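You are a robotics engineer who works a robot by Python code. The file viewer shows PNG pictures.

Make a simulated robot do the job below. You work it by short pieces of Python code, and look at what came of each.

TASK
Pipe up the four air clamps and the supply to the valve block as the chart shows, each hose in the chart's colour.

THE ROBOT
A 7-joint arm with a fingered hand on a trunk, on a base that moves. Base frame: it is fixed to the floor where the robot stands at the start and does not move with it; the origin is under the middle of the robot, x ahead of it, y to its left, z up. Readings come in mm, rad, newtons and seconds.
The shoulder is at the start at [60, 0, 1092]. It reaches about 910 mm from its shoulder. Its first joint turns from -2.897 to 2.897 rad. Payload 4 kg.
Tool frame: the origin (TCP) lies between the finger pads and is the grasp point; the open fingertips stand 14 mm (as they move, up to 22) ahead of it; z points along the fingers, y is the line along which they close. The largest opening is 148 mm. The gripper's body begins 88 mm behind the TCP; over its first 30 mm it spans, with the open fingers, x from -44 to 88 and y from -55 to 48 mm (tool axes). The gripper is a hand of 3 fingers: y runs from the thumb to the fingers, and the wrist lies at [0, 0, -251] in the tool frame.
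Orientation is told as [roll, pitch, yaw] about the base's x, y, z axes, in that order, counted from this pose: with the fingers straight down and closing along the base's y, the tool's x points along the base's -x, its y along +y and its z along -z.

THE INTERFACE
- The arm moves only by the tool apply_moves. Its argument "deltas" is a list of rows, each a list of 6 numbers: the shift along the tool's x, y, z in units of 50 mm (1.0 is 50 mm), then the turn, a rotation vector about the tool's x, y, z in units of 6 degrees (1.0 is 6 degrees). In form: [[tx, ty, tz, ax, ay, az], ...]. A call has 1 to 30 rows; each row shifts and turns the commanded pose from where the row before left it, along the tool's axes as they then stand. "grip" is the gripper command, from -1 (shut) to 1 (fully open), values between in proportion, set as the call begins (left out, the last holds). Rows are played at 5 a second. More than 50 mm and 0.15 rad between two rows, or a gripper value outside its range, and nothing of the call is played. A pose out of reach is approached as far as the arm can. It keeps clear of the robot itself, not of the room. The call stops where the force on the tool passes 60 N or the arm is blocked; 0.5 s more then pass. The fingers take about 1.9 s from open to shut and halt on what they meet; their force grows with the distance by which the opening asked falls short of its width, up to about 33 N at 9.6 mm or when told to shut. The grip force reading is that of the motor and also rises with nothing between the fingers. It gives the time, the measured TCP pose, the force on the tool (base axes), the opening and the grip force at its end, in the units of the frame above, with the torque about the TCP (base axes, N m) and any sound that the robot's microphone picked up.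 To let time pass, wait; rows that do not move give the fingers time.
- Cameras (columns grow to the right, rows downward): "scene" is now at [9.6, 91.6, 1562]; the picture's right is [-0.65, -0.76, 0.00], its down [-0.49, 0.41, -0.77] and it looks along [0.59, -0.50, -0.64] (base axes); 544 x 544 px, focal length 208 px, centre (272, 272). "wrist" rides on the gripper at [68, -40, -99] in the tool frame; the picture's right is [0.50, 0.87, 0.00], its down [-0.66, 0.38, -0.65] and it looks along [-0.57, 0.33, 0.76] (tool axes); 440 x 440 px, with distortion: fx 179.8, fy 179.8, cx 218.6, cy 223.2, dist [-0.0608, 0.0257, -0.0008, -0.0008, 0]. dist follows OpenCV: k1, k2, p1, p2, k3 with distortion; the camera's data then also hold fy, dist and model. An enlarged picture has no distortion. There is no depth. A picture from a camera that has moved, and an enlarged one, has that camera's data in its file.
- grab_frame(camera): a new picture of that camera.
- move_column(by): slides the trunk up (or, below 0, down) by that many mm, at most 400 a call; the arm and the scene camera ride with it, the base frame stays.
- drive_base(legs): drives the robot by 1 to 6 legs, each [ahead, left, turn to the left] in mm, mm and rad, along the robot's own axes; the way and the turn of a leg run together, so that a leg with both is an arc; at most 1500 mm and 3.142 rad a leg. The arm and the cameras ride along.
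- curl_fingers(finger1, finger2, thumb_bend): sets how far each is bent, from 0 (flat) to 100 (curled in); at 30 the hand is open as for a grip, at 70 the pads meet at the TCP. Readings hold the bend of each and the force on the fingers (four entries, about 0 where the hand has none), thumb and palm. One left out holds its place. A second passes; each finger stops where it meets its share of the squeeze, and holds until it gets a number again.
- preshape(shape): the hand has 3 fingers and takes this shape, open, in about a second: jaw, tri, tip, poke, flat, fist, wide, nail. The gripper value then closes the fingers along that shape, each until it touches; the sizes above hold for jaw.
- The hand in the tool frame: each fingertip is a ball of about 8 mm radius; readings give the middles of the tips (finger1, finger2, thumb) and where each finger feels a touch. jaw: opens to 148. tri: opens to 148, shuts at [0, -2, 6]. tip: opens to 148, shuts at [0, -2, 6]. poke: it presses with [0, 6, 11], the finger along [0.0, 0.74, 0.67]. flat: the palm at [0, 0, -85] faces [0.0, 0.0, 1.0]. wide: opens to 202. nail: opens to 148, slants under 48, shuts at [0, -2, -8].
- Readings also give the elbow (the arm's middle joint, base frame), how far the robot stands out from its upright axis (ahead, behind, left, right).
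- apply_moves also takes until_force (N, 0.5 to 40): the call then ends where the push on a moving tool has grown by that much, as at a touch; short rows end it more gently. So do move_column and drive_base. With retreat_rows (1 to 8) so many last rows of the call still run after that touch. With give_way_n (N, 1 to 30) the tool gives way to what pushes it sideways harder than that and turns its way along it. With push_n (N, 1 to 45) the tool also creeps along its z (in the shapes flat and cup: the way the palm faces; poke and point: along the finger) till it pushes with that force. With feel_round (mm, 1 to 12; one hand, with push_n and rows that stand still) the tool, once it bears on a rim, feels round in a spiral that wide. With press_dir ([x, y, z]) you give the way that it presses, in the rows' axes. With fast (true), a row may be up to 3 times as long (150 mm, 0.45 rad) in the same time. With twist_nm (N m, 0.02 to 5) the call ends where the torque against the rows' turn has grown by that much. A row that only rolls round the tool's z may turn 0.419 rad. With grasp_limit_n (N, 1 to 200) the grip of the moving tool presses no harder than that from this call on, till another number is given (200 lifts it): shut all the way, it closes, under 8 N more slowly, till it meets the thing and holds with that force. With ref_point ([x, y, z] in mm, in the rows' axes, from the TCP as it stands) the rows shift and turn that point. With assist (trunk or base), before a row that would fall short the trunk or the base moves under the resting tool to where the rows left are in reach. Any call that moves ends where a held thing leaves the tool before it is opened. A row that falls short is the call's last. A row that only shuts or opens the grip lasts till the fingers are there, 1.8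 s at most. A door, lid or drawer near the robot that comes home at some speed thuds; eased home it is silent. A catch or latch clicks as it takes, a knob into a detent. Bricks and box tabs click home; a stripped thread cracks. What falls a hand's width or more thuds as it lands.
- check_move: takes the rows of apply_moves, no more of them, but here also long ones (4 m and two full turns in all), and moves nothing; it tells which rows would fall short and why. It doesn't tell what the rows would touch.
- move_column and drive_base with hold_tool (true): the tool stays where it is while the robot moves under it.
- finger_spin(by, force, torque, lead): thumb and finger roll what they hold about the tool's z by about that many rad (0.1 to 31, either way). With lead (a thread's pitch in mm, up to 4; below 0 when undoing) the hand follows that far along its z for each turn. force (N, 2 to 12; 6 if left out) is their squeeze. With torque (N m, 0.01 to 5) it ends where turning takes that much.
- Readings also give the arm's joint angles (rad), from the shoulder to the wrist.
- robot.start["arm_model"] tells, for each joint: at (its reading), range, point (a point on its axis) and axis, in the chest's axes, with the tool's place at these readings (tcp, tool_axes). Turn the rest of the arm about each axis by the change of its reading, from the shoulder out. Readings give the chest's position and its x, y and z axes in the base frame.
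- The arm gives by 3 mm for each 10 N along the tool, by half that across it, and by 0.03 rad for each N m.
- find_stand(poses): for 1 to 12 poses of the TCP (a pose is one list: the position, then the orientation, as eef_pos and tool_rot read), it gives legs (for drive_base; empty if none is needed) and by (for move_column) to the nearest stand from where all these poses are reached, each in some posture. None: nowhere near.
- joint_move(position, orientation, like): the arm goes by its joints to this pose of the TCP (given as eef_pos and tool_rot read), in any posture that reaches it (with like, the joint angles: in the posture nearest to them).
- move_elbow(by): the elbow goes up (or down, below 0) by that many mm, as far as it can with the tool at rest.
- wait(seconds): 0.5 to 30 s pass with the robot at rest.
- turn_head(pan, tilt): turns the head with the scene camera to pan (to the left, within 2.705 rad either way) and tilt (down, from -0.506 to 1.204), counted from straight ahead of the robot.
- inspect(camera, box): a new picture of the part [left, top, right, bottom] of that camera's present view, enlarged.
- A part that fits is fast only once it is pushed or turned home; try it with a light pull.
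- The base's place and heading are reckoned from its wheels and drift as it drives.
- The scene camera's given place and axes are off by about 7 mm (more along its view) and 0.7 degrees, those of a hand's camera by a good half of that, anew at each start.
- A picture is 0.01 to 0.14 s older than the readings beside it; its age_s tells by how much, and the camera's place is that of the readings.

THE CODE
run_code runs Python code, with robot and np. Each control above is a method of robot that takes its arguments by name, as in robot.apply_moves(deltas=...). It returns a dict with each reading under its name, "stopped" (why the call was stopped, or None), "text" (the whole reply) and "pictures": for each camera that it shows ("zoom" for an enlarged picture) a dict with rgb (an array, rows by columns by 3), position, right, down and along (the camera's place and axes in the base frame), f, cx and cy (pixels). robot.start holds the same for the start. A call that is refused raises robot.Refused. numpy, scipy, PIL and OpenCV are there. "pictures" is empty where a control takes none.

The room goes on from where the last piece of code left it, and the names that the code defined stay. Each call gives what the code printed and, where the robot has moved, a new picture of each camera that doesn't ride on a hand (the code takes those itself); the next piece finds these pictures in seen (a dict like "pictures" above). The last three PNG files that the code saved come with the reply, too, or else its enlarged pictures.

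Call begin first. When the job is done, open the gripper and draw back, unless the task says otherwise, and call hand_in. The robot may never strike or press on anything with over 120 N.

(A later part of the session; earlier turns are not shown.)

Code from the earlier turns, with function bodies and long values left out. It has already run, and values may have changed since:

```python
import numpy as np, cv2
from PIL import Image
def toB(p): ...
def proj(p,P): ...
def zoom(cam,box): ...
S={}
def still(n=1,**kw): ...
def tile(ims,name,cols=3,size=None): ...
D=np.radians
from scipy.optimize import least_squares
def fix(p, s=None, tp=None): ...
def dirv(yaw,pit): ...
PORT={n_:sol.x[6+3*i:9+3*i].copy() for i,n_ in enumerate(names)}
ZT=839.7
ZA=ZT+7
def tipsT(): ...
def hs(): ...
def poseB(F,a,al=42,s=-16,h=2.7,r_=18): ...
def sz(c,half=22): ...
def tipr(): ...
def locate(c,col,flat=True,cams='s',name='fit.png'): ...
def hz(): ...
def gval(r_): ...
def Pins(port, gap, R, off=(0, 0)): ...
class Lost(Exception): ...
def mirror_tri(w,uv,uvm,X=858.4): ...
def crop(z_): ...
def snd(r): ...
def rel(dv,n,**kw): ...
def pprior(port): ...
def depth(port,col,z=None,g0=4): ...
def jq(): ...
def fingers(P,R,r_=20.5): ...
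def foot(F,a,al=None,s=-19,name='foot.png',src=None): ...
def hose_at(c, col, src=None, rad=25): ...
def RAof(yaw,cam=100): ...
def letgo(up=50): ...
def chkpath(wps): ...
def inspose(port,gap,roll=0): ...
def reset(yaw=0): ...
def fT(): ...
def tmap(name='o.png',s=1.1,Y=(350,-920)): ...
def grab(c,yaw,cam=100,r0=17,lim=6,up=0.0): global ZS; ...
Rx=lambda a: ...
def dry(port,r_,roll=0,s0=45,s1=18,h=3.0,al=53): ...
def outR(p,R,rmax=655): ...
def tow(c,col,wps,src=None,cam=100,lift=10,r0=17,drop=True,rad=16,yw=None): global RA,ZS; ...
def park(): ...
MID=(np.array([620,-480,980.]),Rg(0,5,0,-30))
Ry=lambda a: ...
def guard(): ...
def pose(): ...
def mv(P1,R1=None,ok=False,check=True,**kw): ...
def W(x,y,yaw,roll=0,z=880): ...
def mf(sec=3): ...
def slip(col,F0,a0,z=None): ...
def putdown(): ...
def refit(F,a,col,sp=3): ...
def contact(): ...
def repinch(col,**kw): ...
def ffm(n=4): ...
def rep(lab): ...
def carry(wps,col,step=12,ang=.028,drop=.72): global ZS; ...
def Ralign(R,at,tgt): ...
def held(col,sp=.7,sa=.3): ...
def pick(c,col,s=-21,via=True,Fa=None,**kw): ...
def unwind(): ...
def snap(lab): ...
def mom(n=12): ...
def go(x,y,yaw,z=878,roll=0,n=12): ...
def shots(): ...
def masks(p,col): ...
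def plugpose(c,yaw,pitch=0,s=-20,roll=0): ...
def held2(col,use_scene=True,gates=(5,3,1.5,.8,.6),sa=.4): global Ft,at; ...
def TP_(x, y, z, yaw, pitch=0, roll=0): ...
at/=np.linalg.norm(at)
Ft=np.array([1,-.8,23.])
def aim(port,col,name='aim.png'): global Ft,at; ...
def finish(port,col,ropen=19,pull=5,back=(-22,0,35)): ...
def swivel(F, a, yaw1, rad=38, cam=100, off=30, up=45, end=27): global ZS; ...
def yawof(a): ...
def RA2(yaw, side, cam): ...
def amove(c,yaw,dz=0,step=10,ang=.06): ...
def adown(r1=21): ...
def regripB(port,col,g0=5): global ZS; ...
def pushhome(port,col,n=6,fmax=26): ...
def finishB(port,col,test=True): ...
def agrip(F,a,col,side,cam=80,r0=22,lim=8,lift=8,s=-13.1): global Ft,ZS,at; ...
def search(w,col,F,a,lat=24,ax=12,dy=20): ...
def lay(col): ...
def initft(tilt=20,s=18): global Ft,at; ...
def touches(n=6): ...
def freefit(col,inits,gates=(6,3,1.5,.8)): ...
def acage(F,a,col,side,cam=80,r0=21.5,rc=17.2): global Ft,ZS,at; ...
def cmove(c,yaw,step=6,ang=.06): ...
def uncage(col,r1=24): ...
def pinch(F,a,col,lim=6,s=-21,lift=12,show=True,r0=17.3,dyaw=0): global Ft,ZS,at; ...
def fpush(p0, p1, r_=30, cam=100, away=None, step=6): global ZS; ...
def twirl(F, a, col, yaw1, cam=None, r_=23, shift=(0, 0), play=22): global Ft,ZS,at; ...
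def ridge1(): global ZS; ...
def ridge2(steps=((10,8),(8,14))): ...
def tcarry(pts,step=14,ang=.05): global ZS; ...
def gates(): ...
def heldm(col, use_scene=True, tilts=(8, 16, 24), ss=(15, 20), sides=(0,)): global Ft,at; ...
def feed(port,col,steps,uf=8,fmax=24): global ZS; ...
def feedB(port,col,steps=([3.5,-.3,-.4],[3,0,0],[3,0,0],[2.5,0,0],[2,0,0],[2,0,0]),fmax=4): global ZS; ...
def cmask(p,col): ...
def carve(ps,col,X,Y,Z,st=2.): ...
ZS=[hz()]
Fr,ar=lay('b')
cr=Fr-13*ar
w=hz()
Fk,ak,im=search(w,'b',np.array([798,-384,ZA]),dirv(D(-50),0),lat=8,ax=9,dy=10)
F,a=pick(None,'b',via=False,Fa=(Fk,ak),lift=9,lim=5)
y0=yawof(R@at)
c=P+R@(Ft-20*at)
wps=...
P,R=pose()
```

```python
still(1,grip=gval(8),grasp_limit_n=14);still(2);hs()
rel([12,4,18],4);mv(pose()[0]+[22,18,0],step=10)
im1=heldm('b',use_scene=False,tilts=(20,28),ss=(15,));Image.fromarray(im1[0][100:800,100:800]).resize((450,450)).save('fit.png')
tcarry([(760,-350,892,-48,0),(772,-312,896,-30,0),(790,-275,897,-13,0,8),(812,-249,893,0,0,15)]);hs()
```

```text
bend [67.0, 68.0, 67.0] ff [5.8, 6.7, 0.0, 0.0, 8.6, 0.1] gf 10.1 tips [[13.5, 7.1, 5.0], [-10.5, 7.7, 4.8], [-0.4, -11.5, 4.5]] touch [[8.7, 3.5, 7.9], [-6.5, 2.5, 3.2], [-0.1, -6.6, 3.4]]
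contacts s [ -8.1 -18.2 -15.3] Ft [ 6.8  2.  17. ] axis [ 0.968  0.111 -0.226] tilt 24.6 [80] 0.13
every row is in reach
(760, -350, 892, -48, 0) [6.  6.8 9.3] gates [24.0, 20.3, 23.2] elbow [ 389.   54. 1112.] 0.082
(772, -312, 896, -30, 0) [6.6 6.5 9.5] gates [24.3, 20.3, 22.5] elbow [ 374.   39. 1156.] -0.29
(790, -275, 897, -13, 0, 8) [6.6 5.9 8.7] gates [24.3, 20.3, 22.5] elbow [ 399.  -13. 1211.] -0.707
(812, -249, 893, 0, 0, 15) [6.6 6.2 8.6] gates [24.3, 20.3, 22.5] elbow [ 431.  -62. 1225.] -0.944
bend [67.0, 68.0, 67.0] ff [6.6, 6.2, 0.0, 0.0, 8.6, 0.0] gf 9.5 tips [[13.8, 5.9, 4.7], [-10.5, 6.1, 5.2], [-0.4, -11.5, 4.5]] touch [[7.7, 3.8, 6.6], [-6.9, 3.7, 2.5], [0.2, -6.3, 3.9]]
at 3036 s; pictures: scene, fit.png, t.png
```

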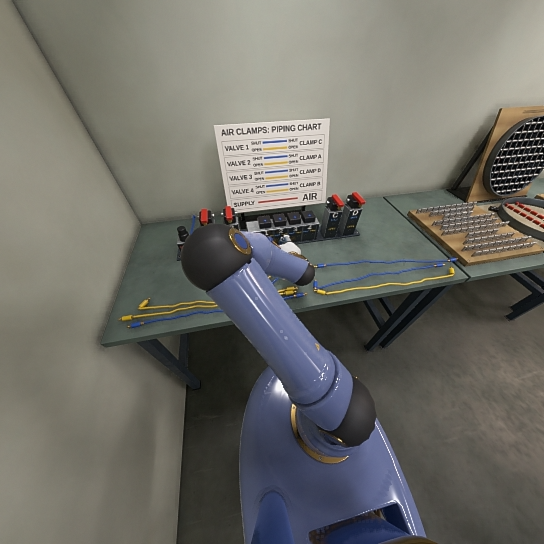

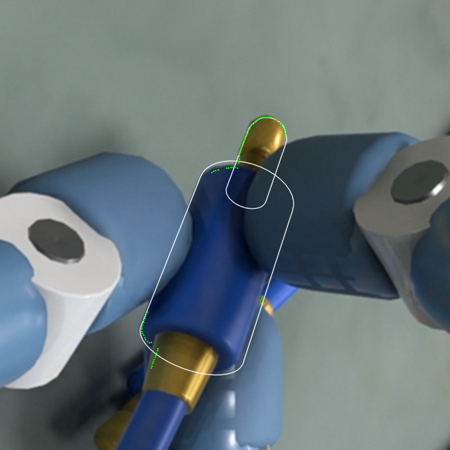

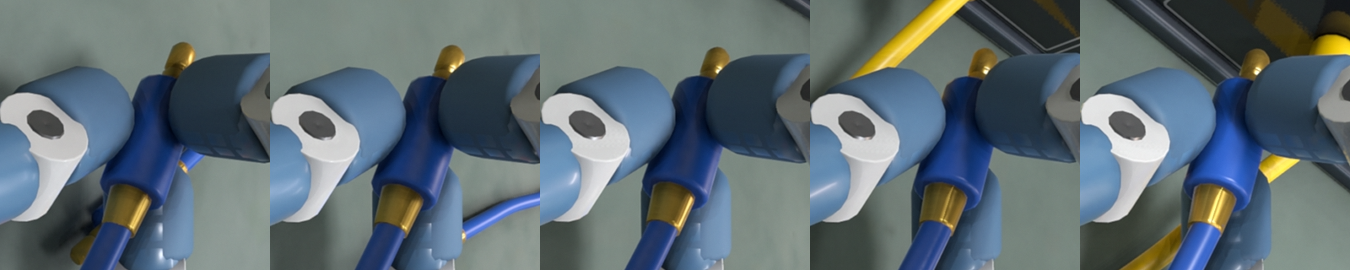

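```python
im1=heldm('b',use_scene=False,tilts=(20,),ss=(15,))
RI=Ralign(pose()[1],at,dirv(0,D(-2)))
r=mv(Pins('2S',24,RI),RI,step=4,ang=.03,until_force=3);print(fT(),r['stopped'])
r=mv(Pins('2S',12,RI),RI,step=4,ang=.03,until_force=3);print(fT(),r['stopped'])
e=Pins('2S',4.5,RI)-pose()[0];rel(e,4,until_force=3);still(1)
tip,f=aim('2S','b');print(S['finger forces'],fT(),gates(),S.get('touch'))
```

```text
contacts s [ -9.4 -18.3 -15.2] Ft [ 5.2  2.2 17.7] axis [ 0.948  0.112 -0.298] tilt 20.6 [87] 0.124
[ 0.2  0.2 -0.6] None
[0.2 1.  0.5] None
contacts s [-10.2 -17.2 -15.2] Ft [ 5.1  2.5 18.1] axis [ 0.945  0.095 -0.313] tilt to z 19.4 [70] 0.132
tip-port [-2.9 -0.4 -0.6] axis [ 0.998 -0.01  -0.058] ring (array([0. , 0.1, 0.8]), 0.81)
[6.9, 7.4, 0.0, 0.0, 7.7, 0.0] [-1.4 -0.5 -0.5] [23.6, 20.2, 22.6] [[8.2, 3.8, 6.2], [-6.5, 4.5, 3.7], [-0.1, -6.1, 4.5]]
at 3040 s; pictures: scene, aim.png
```

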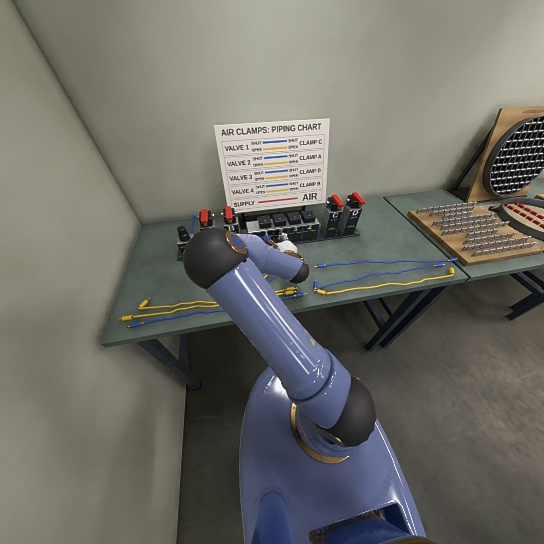

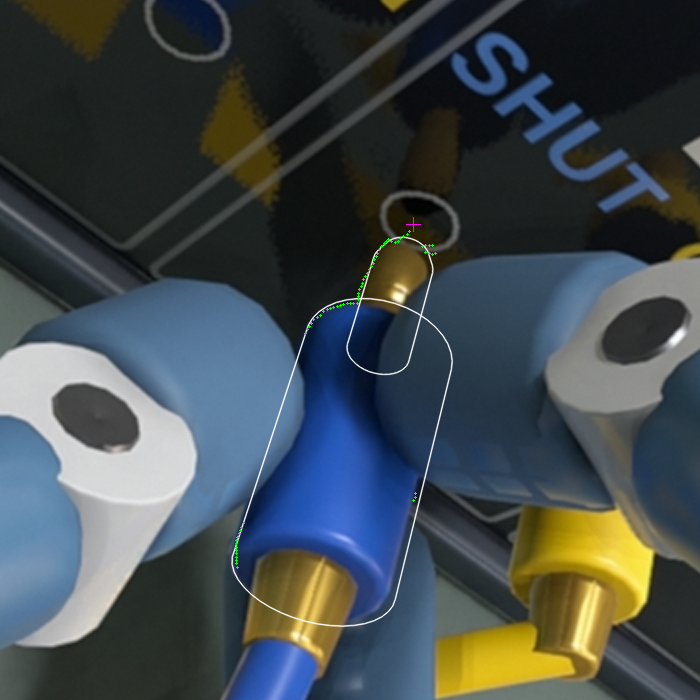

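```python
ok=feed('2S','b',[[3,0,.5],[3,0,0],[3,0,0],[3,0,0],[3,0,0]],fmax=9);print(S.get('touch'))
```

```text
[ 2.6  1.8 -1.3] [-1.1  1.1 -0.8] [7.5 7.1 7.4] [23.6, 19.3, 22.1] False []
[ 4.7  0.8 -0.3] [-1.6  0.5 -1.2] [7.6 7.3 7.2] [24.1, 18.9, 22.1] False []
[ 5.8  0.9 -0.7] [-6.1  0.3  0.7] [12.1 12.5 12.9] [23.0, 17.8, 20.9] False []
blocked early
[[7.0, 4.3, 4.6], [-5.8, 3.2, 4.0], [0.2, -5.5, 4.5]]
at 3049 s; pictures: scene, t.png
```

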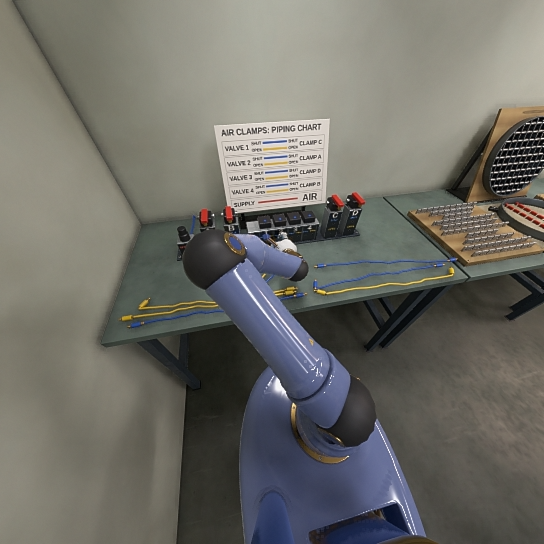

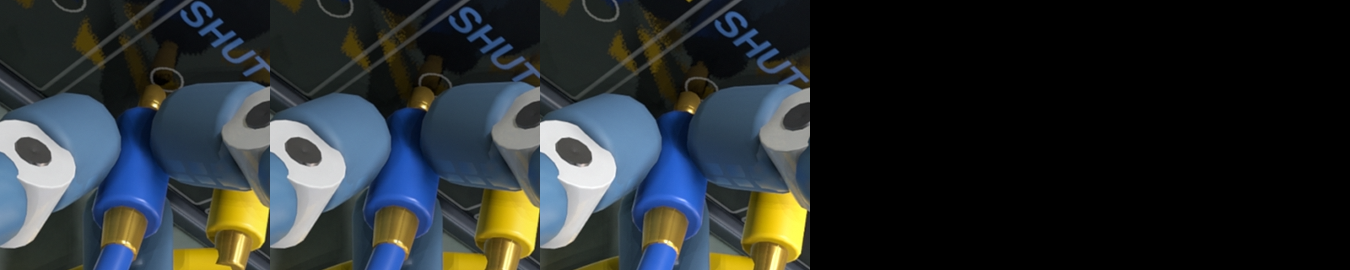

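```python
rel([-7,0,0],3);still(1,grip=gval(8),grasp_limit_n=10);still(1)
im1=heldm('b',use_scene=False,tilts=(8,15),ss=(13,));P,R=pose();print((R@at).round(3),(P+R@(Ft+14*at)-PORT['2S']).round(1),S['finger forces'],gates())
Image.fromarray(im1[0][60:760,100:800]).save('aim.png')
```

```text
contacts s [ -9.3 -15.2 -12.9] Ft [ 3.8  2.3 17. ] axis [ 0.929  0.074 -0.363] tilt 16.2 [53] 0.129
[ 0.993 -0.018 -0.113] [-4.2 -1.5 -3.3] [6.6, 6.5, 0.1, 0.0, 6.1, 0.1] [23.9, 18.8, 21.8]
at 3052 s; pictures: scene, aim.png
```

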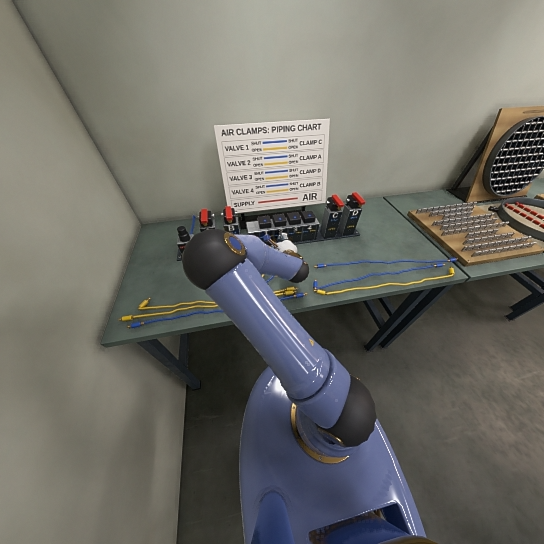

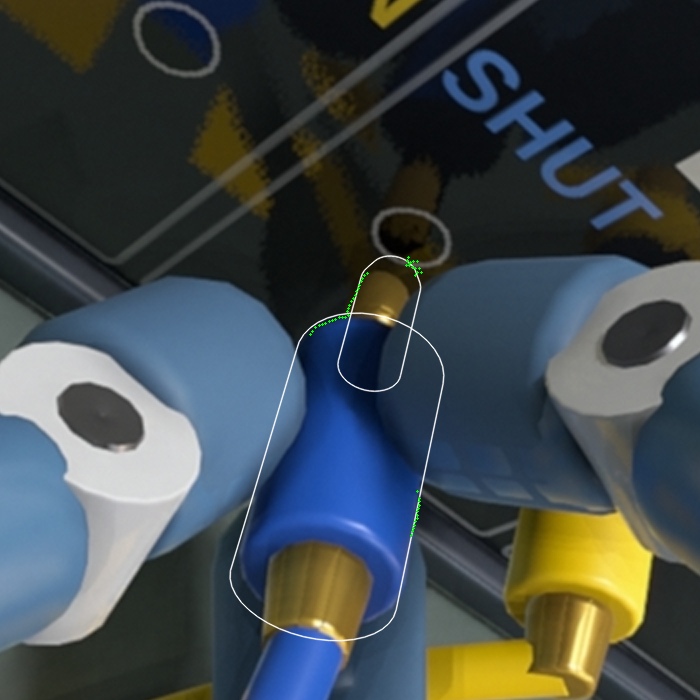

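```python
def tipw(): P,R=pose();return P+R@(Ft+14*at)
def servo(tgt,n=4,tol=.6,uf=3):
    for i in range(n):
        e=np.array(tgt)-tipw()
        if np.abs(e[1:]).max()<tol and abs(e[0])<1: break
        r=rel(e*(.9 if i==0 else .6),2,until_force=uf);still(1)
        if r['stopped']: break
    print('servo err',(tipw()-tgt).round(1),i)
def look(port,name='aim.png'):
    w=hz();im=cv2.resize(np.asarray(w['rgb']).astype(np.uint8),None,fx=4,fy=4,interpolation=cv2.INTER_CUBIC);P,R=w['tp']
    u=proj(w,toB(PORT[port]))*4;c=P+R@(Ft+11*at);cm=c*[-1,1,1]+[2*PORT[port][0],0,0]
    for q,colr in((c,(0,255,0)),(cm,(0,255,255))): cv2.drawMarker(im,tuple(int(x) for x in proj(w,toB(q))*4),colr,cv2.MARKER_CROSS,12)
    for d,t in(([0,5,0],'+Y'),([0,0,5],'+Z')):
        v=proj(w,toB(PORT[port]+d))*4;cv2.arrowedLine(im,(int(u[0]),int(u[1])),(int(v[0]),int(v[1])),(255,0,255),1,tipLength=.1);cv2.putText(im,t,(int(v[0]),int(v[1])),0,.5,(255,0,255),1)
    x0=int(np.clip(u[0]-300,0,im.shape[1]-600));y0=int(np.clip(u[1]-260,0,im.shape[0]-600));o=im[y0:y0+600,x0:x0+600]
    o=(255*(o/255.)**.7).astype(np.uint8);Image.fromarray(o).save(name);print('tip-port',(tipw()-PORT[port]).round(1),fT(),S['finger forces'])
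t0_=tipw();RI=Ralign(pose()[1],at,dirv(0,D(-1.5)));mv(t0_+[-1,.5,1.5]-RI@(Ft+14*at),RI,step=2,ang=.03,until_force=3)
tg=PORT['2S']+[-2,-1.0,-1.0];servo(tg);look('2S')
```

```text
servo err [ 0.9 -0.3 -0.3] 2
tip-port [-1.1 -1.3 -1.3] [-1.5  0.4  0.7] [7.1, 6.7, 0.1, 0.0, 6.0, 0.0]
at 3060 s; pictures: scene, aim.png
```

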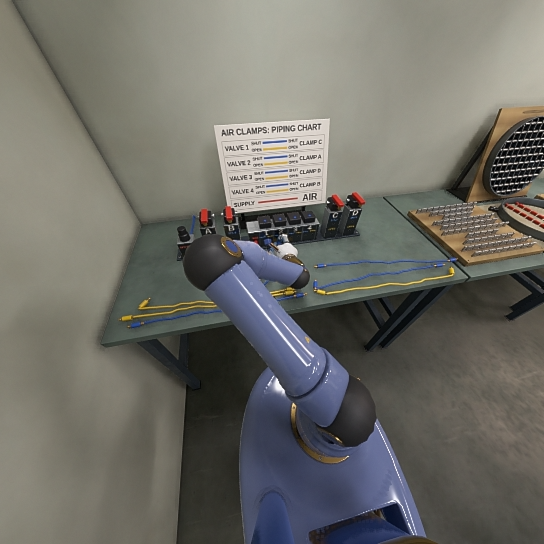

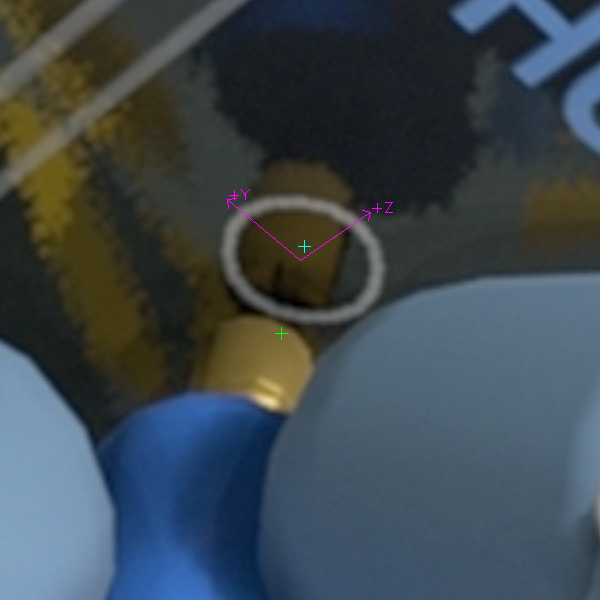

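```python
VMIN=80
def masks(p,col):
    im=cv2.GaussianBlur(np.asarray(p['rgb']).astype(np.float32),(0,0),0.8);R_,G_,B_=im[...,0],im[...,1],im[...,2]
    V=im.max(2)+8
    warm=(R_-B_)/V
    blue=(B_-G_)/V
    m=(warm>0.3)&(V>VMIN)
    if col!='r': m&=((R_-G_)/V<0.45)
    if col=='b': m=m|((blue>0.36)&(B_>R_)&(B_>45))
    m&=im.max(2)>35
    fing=((B_-R_)/V>0.22)&(blue<0.33)&(blue>0.08)&(im.max(2)>35)
    fing=cv2.morphologyEx(fing.astype(np.uint8),cv2.MORPH_OPEN,np.ones((7,7),np.uint8))
    m=cv2.morphologyEx(m.astype(np.uint8),cv2.MORPH_CLOSE,np.ones((3,3),np.uint8))
    return m,fing
im1=heldm('b',use_scene=False,tilts=(4,11),ss=(12,));P,R=pose();print((R@at).round(3),(P+R@(Ft+14*at)-PORT['2S']).round(1),S['finger forces'],gates())
Image.fromarray(im1[0][60:760,100:800]).save('aim.png')
```

```text
contacts s [-14.7 -17.8 -17.7] Ft [ 1.1  4.5 21.3] axis [ 0.852 -0.154 -0.5  ] tilt 11.0 [48] 0.139
RESTORED ['masks']
[ 0.956 -0.177 -0.233] [ 1.7 -6.4 -7.6] [7.1, 6.7, 0.1, 0.0, 6.0, 0.0] [23.9, 20.7, 22.9]
at 3064 s; pictures: aim.png
```

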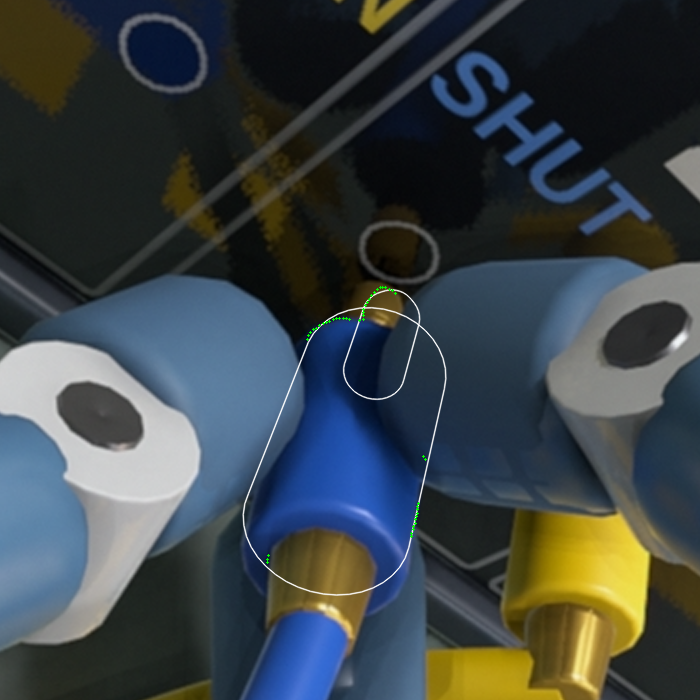

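```python
def settip(port,gapc,dy,dz):
    # nipple's ball centre measured against the port; axis through the middle of the finger contacts
    global Ft,at
    P,R=pose();c=R.T@(PORT[port]+[-gapc,dy,dz]-P);T_=np.array([x for x in S['touch'] if x])
    def f(x):
        a_=np.r_[x,1];a_/=np.linalg.norm(a_);d=T_-c;return np.linalg.norm(d-np.outer(d@a_,a_),axis=1)-6.5
    x=least_squares(f,[.1,.05]).x;at=np.r_[x,1];at/=np.linalg.norm(at);Ft=c-11*at
    print('contacts s',((T_-Ft)@at).round(1),'tilt',round(np.degrees(np.arccos(at[2])),1),'axis',(R@at).round(3),f(x).round(1))
still(1);settip('2S',5.4,-1.5,-3.5)
t0_=tipw();RI=Ralign(pose()[1],at,dirv(0,D(-3)));mv(t0_+[-1,1,2.5]-RI@(Ft+14*at),RI,step=2,ang=.03,until_force=3)
servo(PORT['2S']+[-2,0,0]);look('2S');print(gates())
```

```text
contacts s [ -8.9 -13.3 -11.3] tilt 9.9 axis [ 0.99  -0.037 -0.137] [0.6 0.4 0.3]
servo err [ 0.7 -0.4  0. ] 2
tip-port [-1.3 -0.4  0. ] [-1.4  1.  -0.3] [6.8, 6.4, 0.0, 0.1, 6.2, 0.1]
[23.9, 19.6, 22.9]
at 3073 s; pictures: scene, aim.png
```

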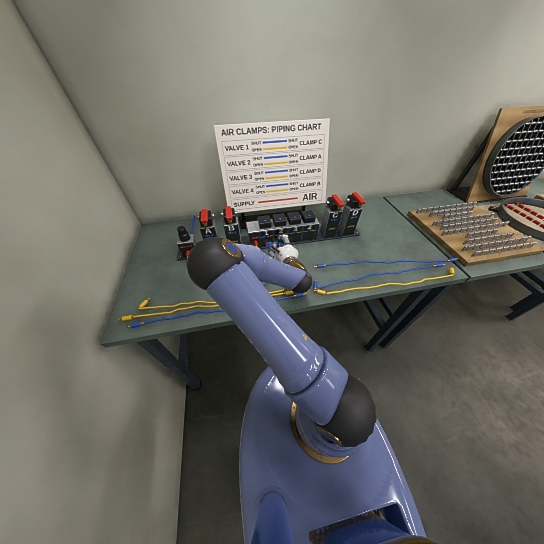

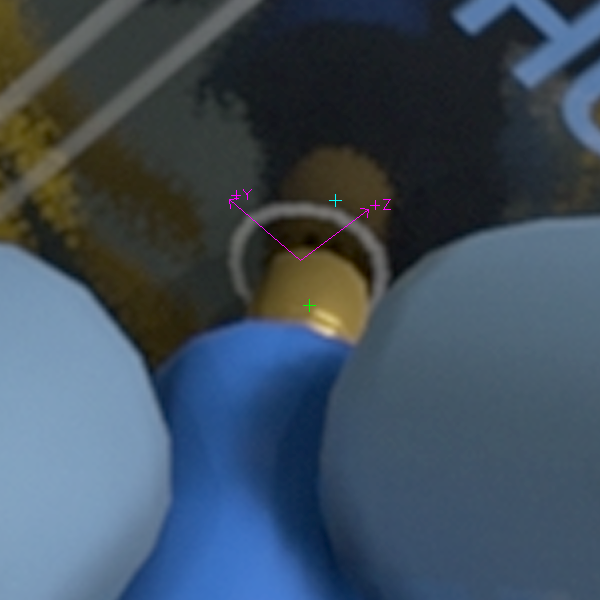

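```python
def feed2(port,n,step=2.2,off=(0,0),uf=5,fmax=7,fe=4.5):
    global ZS
    ZS=[];ok=False
    for i in range(n):
        e=PORT[port]+[0,off[0],off[1]]-tipw();d=np.r_[step,np.clip(e[1:]*.55,-1,1)]
        r=rel(d,2,until_force=uf);s_=snd(r);s_+=snd(still(1));ZS.append(hz());t=tipw()-PORT[port]
        print(t.round(1),fT(),np.array(S['finger forces'])[[0,1,4]],gates(),r['stopped'] is not None,s_)
        if s_: ok=True;break
        if fT()[0]<-fmax or min(S['finger forces'][1],S['finger forces'][4])<2: break
        if t[0]<3 and fT()[0]<-fe: print('blocked early');break
    tile([z_['rgb'][60:380,60:380] for z_ in ZS],'t.png',5,270);return ok
ok=feed2('2S',7,off=(0,-.7));print(S.get('touch'))
```

```text
[ 0.7 -0.4  0.4] [-1.4  0.4  1.3] [9.6 8.1 7.9] [23.9, 18.4, 21.3] False []
[ 2.2 -0.2 -2.3] [-4.4 -0.   2.3] [10.8  8.7  9.2] [23.5, 19.9, 21.3] False []
[ 2.9  1.3 -0.5] [-6.2  0.1  1.2] [10.5  9.1  9.2] [23.6, 19.6, 21.3] False []
blocked early
[[7.1, 5.0, 6.2], [-5.7, 2.1, 5.3], [0.4, -6.3, 4.7]]
at 3080 s; pictures: scene, t.png
```

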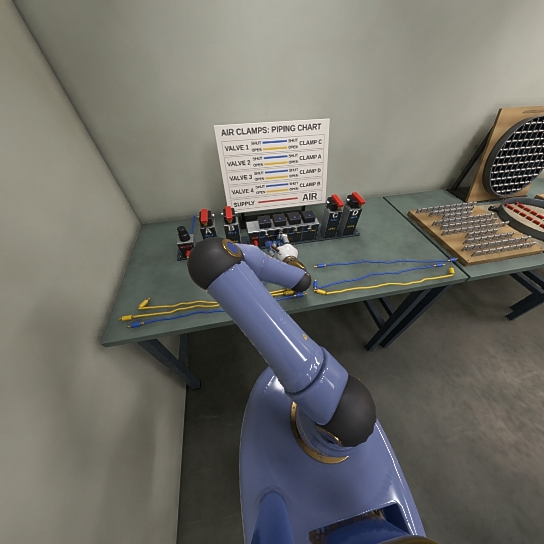

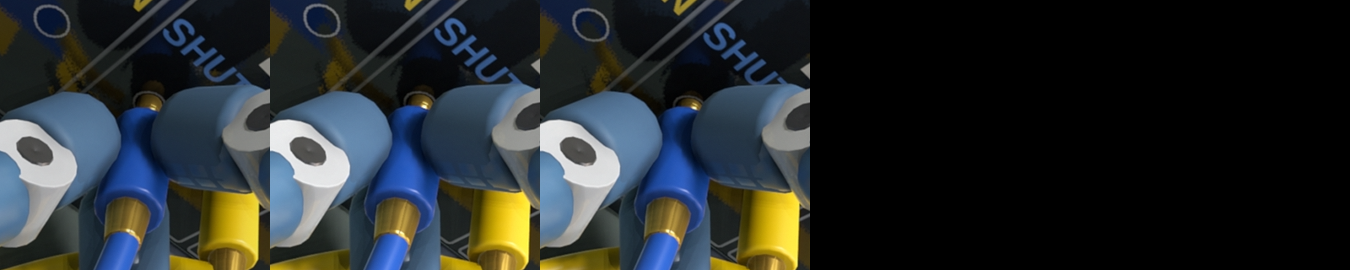

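```python
look('2S');w=fix(zoom('wrist',[130,160,330,360]));Image.fromarray(w['rgb']).resize((660,660)).save('w.png');print((tipsT()-PORT['2S']).round(1),S['moment'])
P,R=pose();print([((f-PORT['2S']).round(0)).tolist() for f in fingers(P,R,13)][1])
```

```text
tip-port [ 2.9  1.3 -0.5] [-6.2  0.1  1.2] [10.5, 9.1, 0.0, 0.0, 9.2, 0.0]
[[-19.5  -1.5  13.1]
 [-24.   -4.7  -9.9]
 [-21.8  13.2  -2.2]] [0.0, 0.03, -0.02]
[[-23.0, -7.0, -10.0], [-44.0, -19.0, -18.0], [-77.0, -30.0, -21.0], [-125.0, -29.0, -7.0]]
at 3080 s; pictures: aim.png, w.png
```

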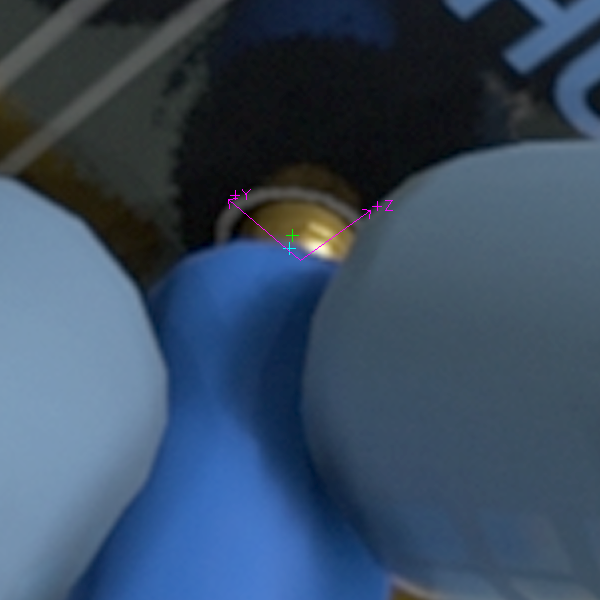

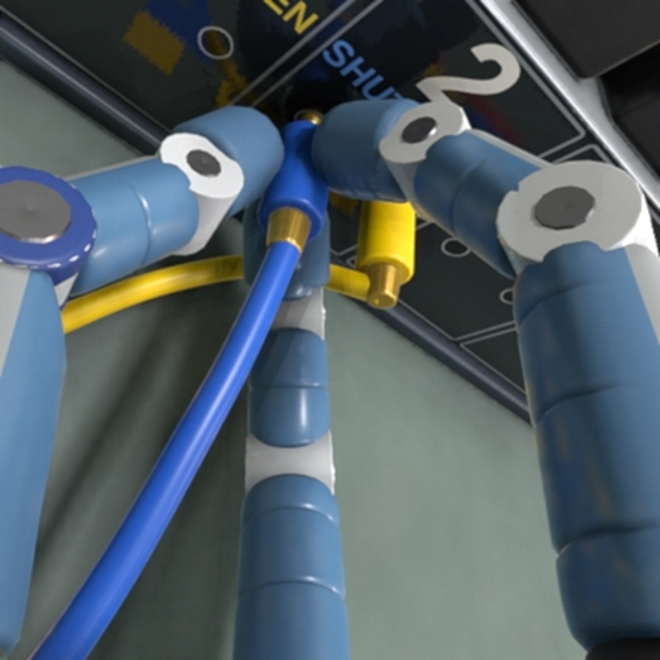

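```python
ok=feed2('2S',4,step=2.5,off=(0,-.5),uf=6,fmax=13,fe=12);print(S.get('touch'));look('2S')
```

```text
[6.1 0.  0.9] [-6.8  0.9  0.1] [9.9 9.8 9.7] [23.6, 19.6, 21.3] False []
[5.2 0.8 0.1] [-10.    0.2   0.3] [10.4 10.6 10.2] [22.5, 19.6, 21.1] False []
[ 5.8  0.6 -0.1] [-12.9   0.1   1. ] [11.1 10.7 11.1] [22.5, 19.6, 21.1] False []
[ 7.8 -1.  -1.5] [-14.4   1.2   2.7] [12.1 10.5 11.7] [22.5, 19.6, 21.1] False []
[[6.5, 4.3, 6.2], [-6.0, 2.1, 4.5], [-0.2, -5.9, 5.3]]
tip-port [ 7.8 -1.  -1.5] [-14.4   1.2   2.7] [12.1, 10.5, 0.1, 0.0, 11.7, 0.1]
at 3085 s; pictures: scene, t.png, aim.png
```

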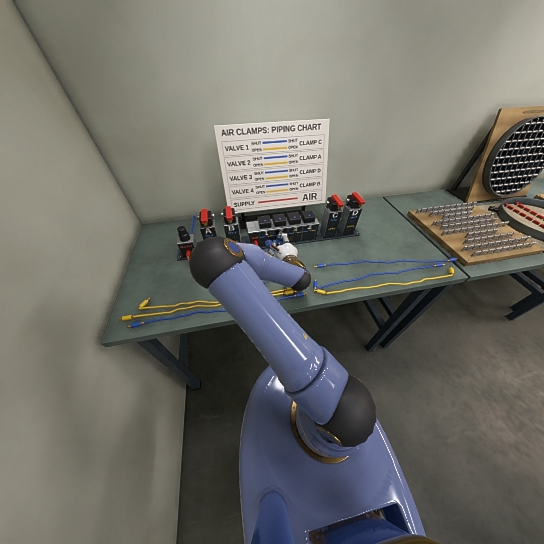

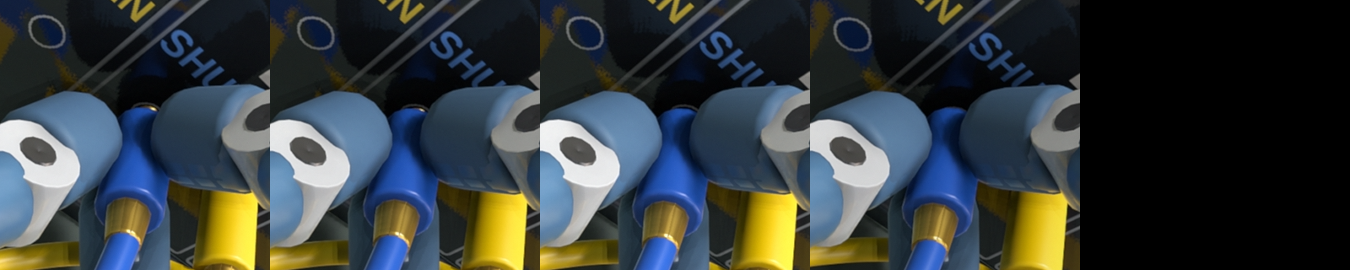

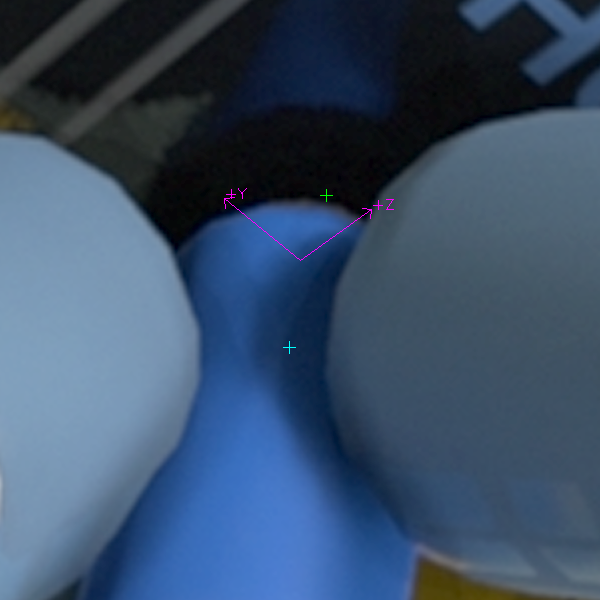

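```python
rel([-3.5,0,0],2);still(1);print(fT(),(tipw()-PORT['2S']).round(1))
still(1,grip=gval(18.5),grasp_limit_n=200);still(1);z=hz();print(fT());hs();F_,a_,im=depth('2S','b',z,6)
Image.fromarray(im[60:880,100:800]).resize((525,615)).save('aim.png')
```

```text
[-8.2 -0.4  1.2] [ 7.5 -0.5 -1.6]
[-1.7  2.1  1.1]
bend [64.0, 64.0, 64.0] ff [0.0, 0.0, 0.0, 0.0, 0.1, 0.1] gf 0.1 tips [[16.1, 10.0, 5.7], [-15.6, 9.5, 6.1], [-0.6, -18.8, 5.6]] touch None
gap 2.4 off [-1.2 -0.1] axis [ 1.    -0.018 -0.023] [131] 0.136
at 3088 s; pictures: scene, aim.png
```

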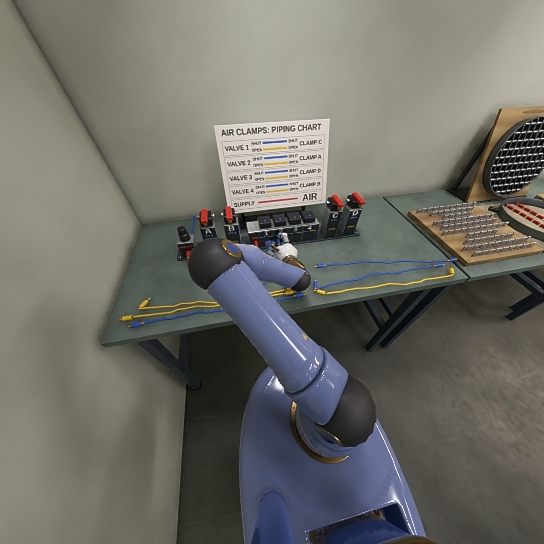

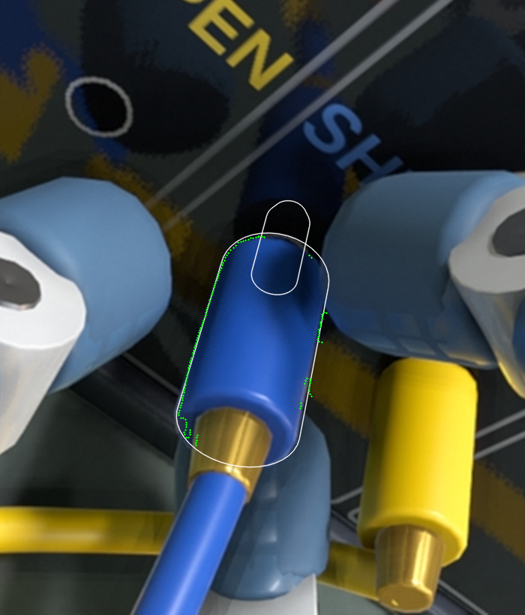

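```python
def regripB(port,col,g=None):
    global ZS
    f=fT()[0]
    if f<-3 and S['finger forces'][1]>1: rel([f*.3,0,0],2)
    still(1,grip=gval(18.8),grasp_limit_n=200);still(1);z=hz();ZS=[z]
    if g is None: F_,a_,im=depth(port,col,z,5);g=np.clip(PORT[port][0]-F_[0],3,9)
    Fp=PORT[port]-[g,0,0]
    P_,R_=poseB(Fp,np.array([1.,0,0]),58,s=-30,h=-2.5,r_=13)
    r=mv(P_,R_,step=2.5,ang=.03,until_force=4);e=P_-pose()[0];print('to rim',e.round(1),fT(),S['finger forces'],r['stopped'])
    if np.linalg.norm(e)>4: raise Lost('regrip blocked')
    if np.linalg.norm(e)>1.2: rel(e*.6,1)
    ZS.append(hz());still(1,grip=-1,grasp_limit_n=200);still(2);print(S['finger forces'],((tipsT()-Fp)).round(1).tolist(),fT());ZS.append(hz())
regripB('2S','b',4);ok=pushhome('2S','b')
```

```text
to rim [-4.3 -0.1 -0.3] [-1.1  1.6 -0.2] [0.0, 0.1, 0.0, 0.1, 0.1, 0.0] None
Traceback (most recent call last):
  File "code294", line 13, in <module>
    regripB('2S','b',4);ok=pushhome('2S','b')
    ~~~~~~~^^^^^^^^^^^^
  File "code294", line 10, in regripB
    if np.linalg.norm(e)>4: raise Lost('regrip blocked')
                            ^^^^^^^^^^^^^^^^^^^^^^^^^^^^
Lost: regrip blocked
at 3092 s; pictures: scene, 5149_zoom.png
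```

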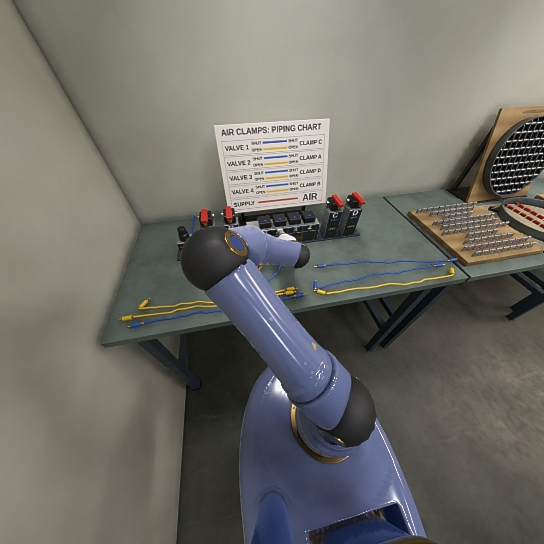

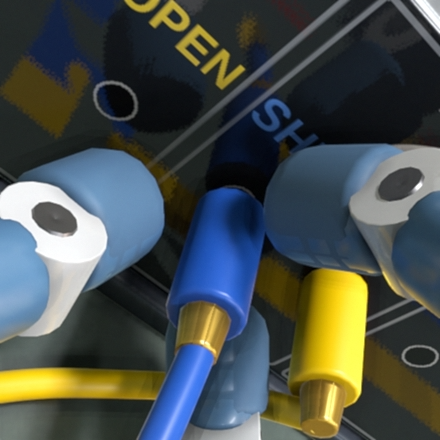

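```python
def toP(P_,n=3,tol=1.2):
    for i in range(n):
        e=P_-pose()[0]
        if np.linalg.norm(e)<tol: break
        r=rel(e*.75,2,until_force=4);still(1)
        if r['stopped']: break
    return P_-pose()[0]
def regripB(port,col,g=None):
    global ZS
    f=fT()[0]
    if f<-3 and S['finger forces'][1]>1: rel([f*.3,0,0],2)
    still(1,grip=gval(18.8),grasp_limit_n=200);still(1);z=hz();ZS=[z]
    if g is None: F_,a_,im=depth(port,col,z,5);g=np.clip(PORT[port][0]-F_[0],3,9)
    Fp=PORT[port]-[g,0,0]
    P_,R_=poseB(Fp,np.array([1.,0,0]),58,s=-30,h=-2.5,r_=13)
    r=mv(P_,R_,step=2.5,ang=.03,until_force=4);e=toP(P_);print('to rim',e.round(1),fT(),S['finger forces'],r['stopped'])
    if np.linalg.norm(e)>3: raise Lost('regrip blocked')
    ZS.append(hz());still(1,grip=-1,grasp_limit_n=200);still(2);print(S['finger forces'],((tipsT()-Fp)).round(1).tolist(),fT());ZS.append(hz())
regripB('2S','b',4);ok=pushhome('2S','b')
```

```text
to rim [-0.7 -0.2  0.8] [-0.8  1.5 -0.2] [0.0, 0.1, 0.0, 0.0, 0.1, 0.0] None
[5.0, 3.9, 0.0, 0.1, 4.9, 0.0] [[-20.3, -0.4, 12.7], [-29.2, -11.3, -2.6], [-29.8, 10.3, -3.8]] [-1.6  1.   0.4]
[0.8 1.4 0.8] [-7.2  0.8  1. ] [6.3, 5.4, 0.0, 0.1, 8.2, 0.0] []
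[2.9 0.3 1.7] [-9.5  1.2  0.3] [5.4, 5.7, 0.0, 0.1, 9.6, 0.1] []
[5.4 0.8 0.1] [-11.9   2.    0.5] [5.5, 5.8, 0.1, 0.0, 10.2, 0.1] ['heard: snap']
at 3100 s; pictures: scene, t.png
```

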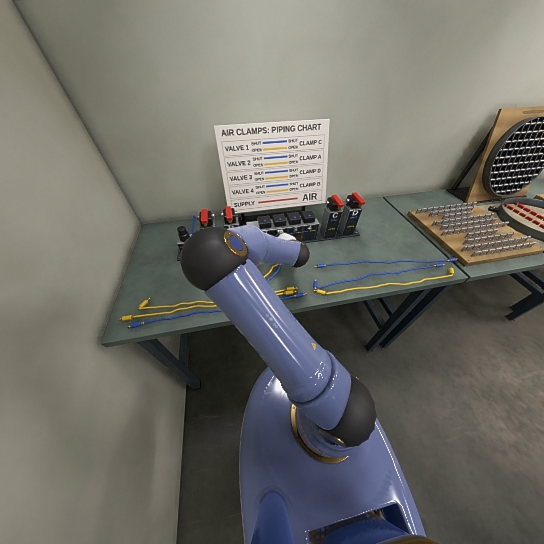

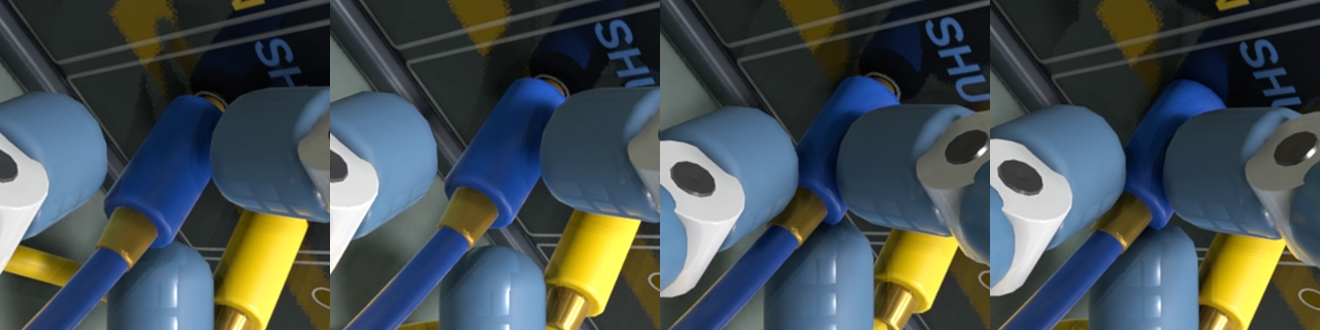

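```python
finishB('2S','b')
unwind();park();zs=tmap(Y=(350,-950),s=1.0)
Image.fromarray(sz(np.array([820,-240,875.]),22)['rgb']).save('z.png')
```

```text
STOP stopped in row 3: the force on the tool changed by as much as was asked; the commanded pose now lies on the row's line, as far along as the tool got
pull [(-0.3, -0.7), (-2.1, -0.0), (-3.5, -0.2), (-4.7, 2.2)] [3.3, 2.3, 0.0, 0.1, 3.1, 0.0]
gap -3.0 off [-0.1 -0.2] axis [0.996 0.062 0.057] [145] 0.133
back None [-0.1  0.7  0.2]
jm [0.54 0.02 0.06 1.8  0.09 1.16 0.54] [0.201, 0.028, -0.286, 1.791, 0.096, 1.175, 0.532] None
at 3126 s; pictures: scene, aim.png, o.png, z.png
```

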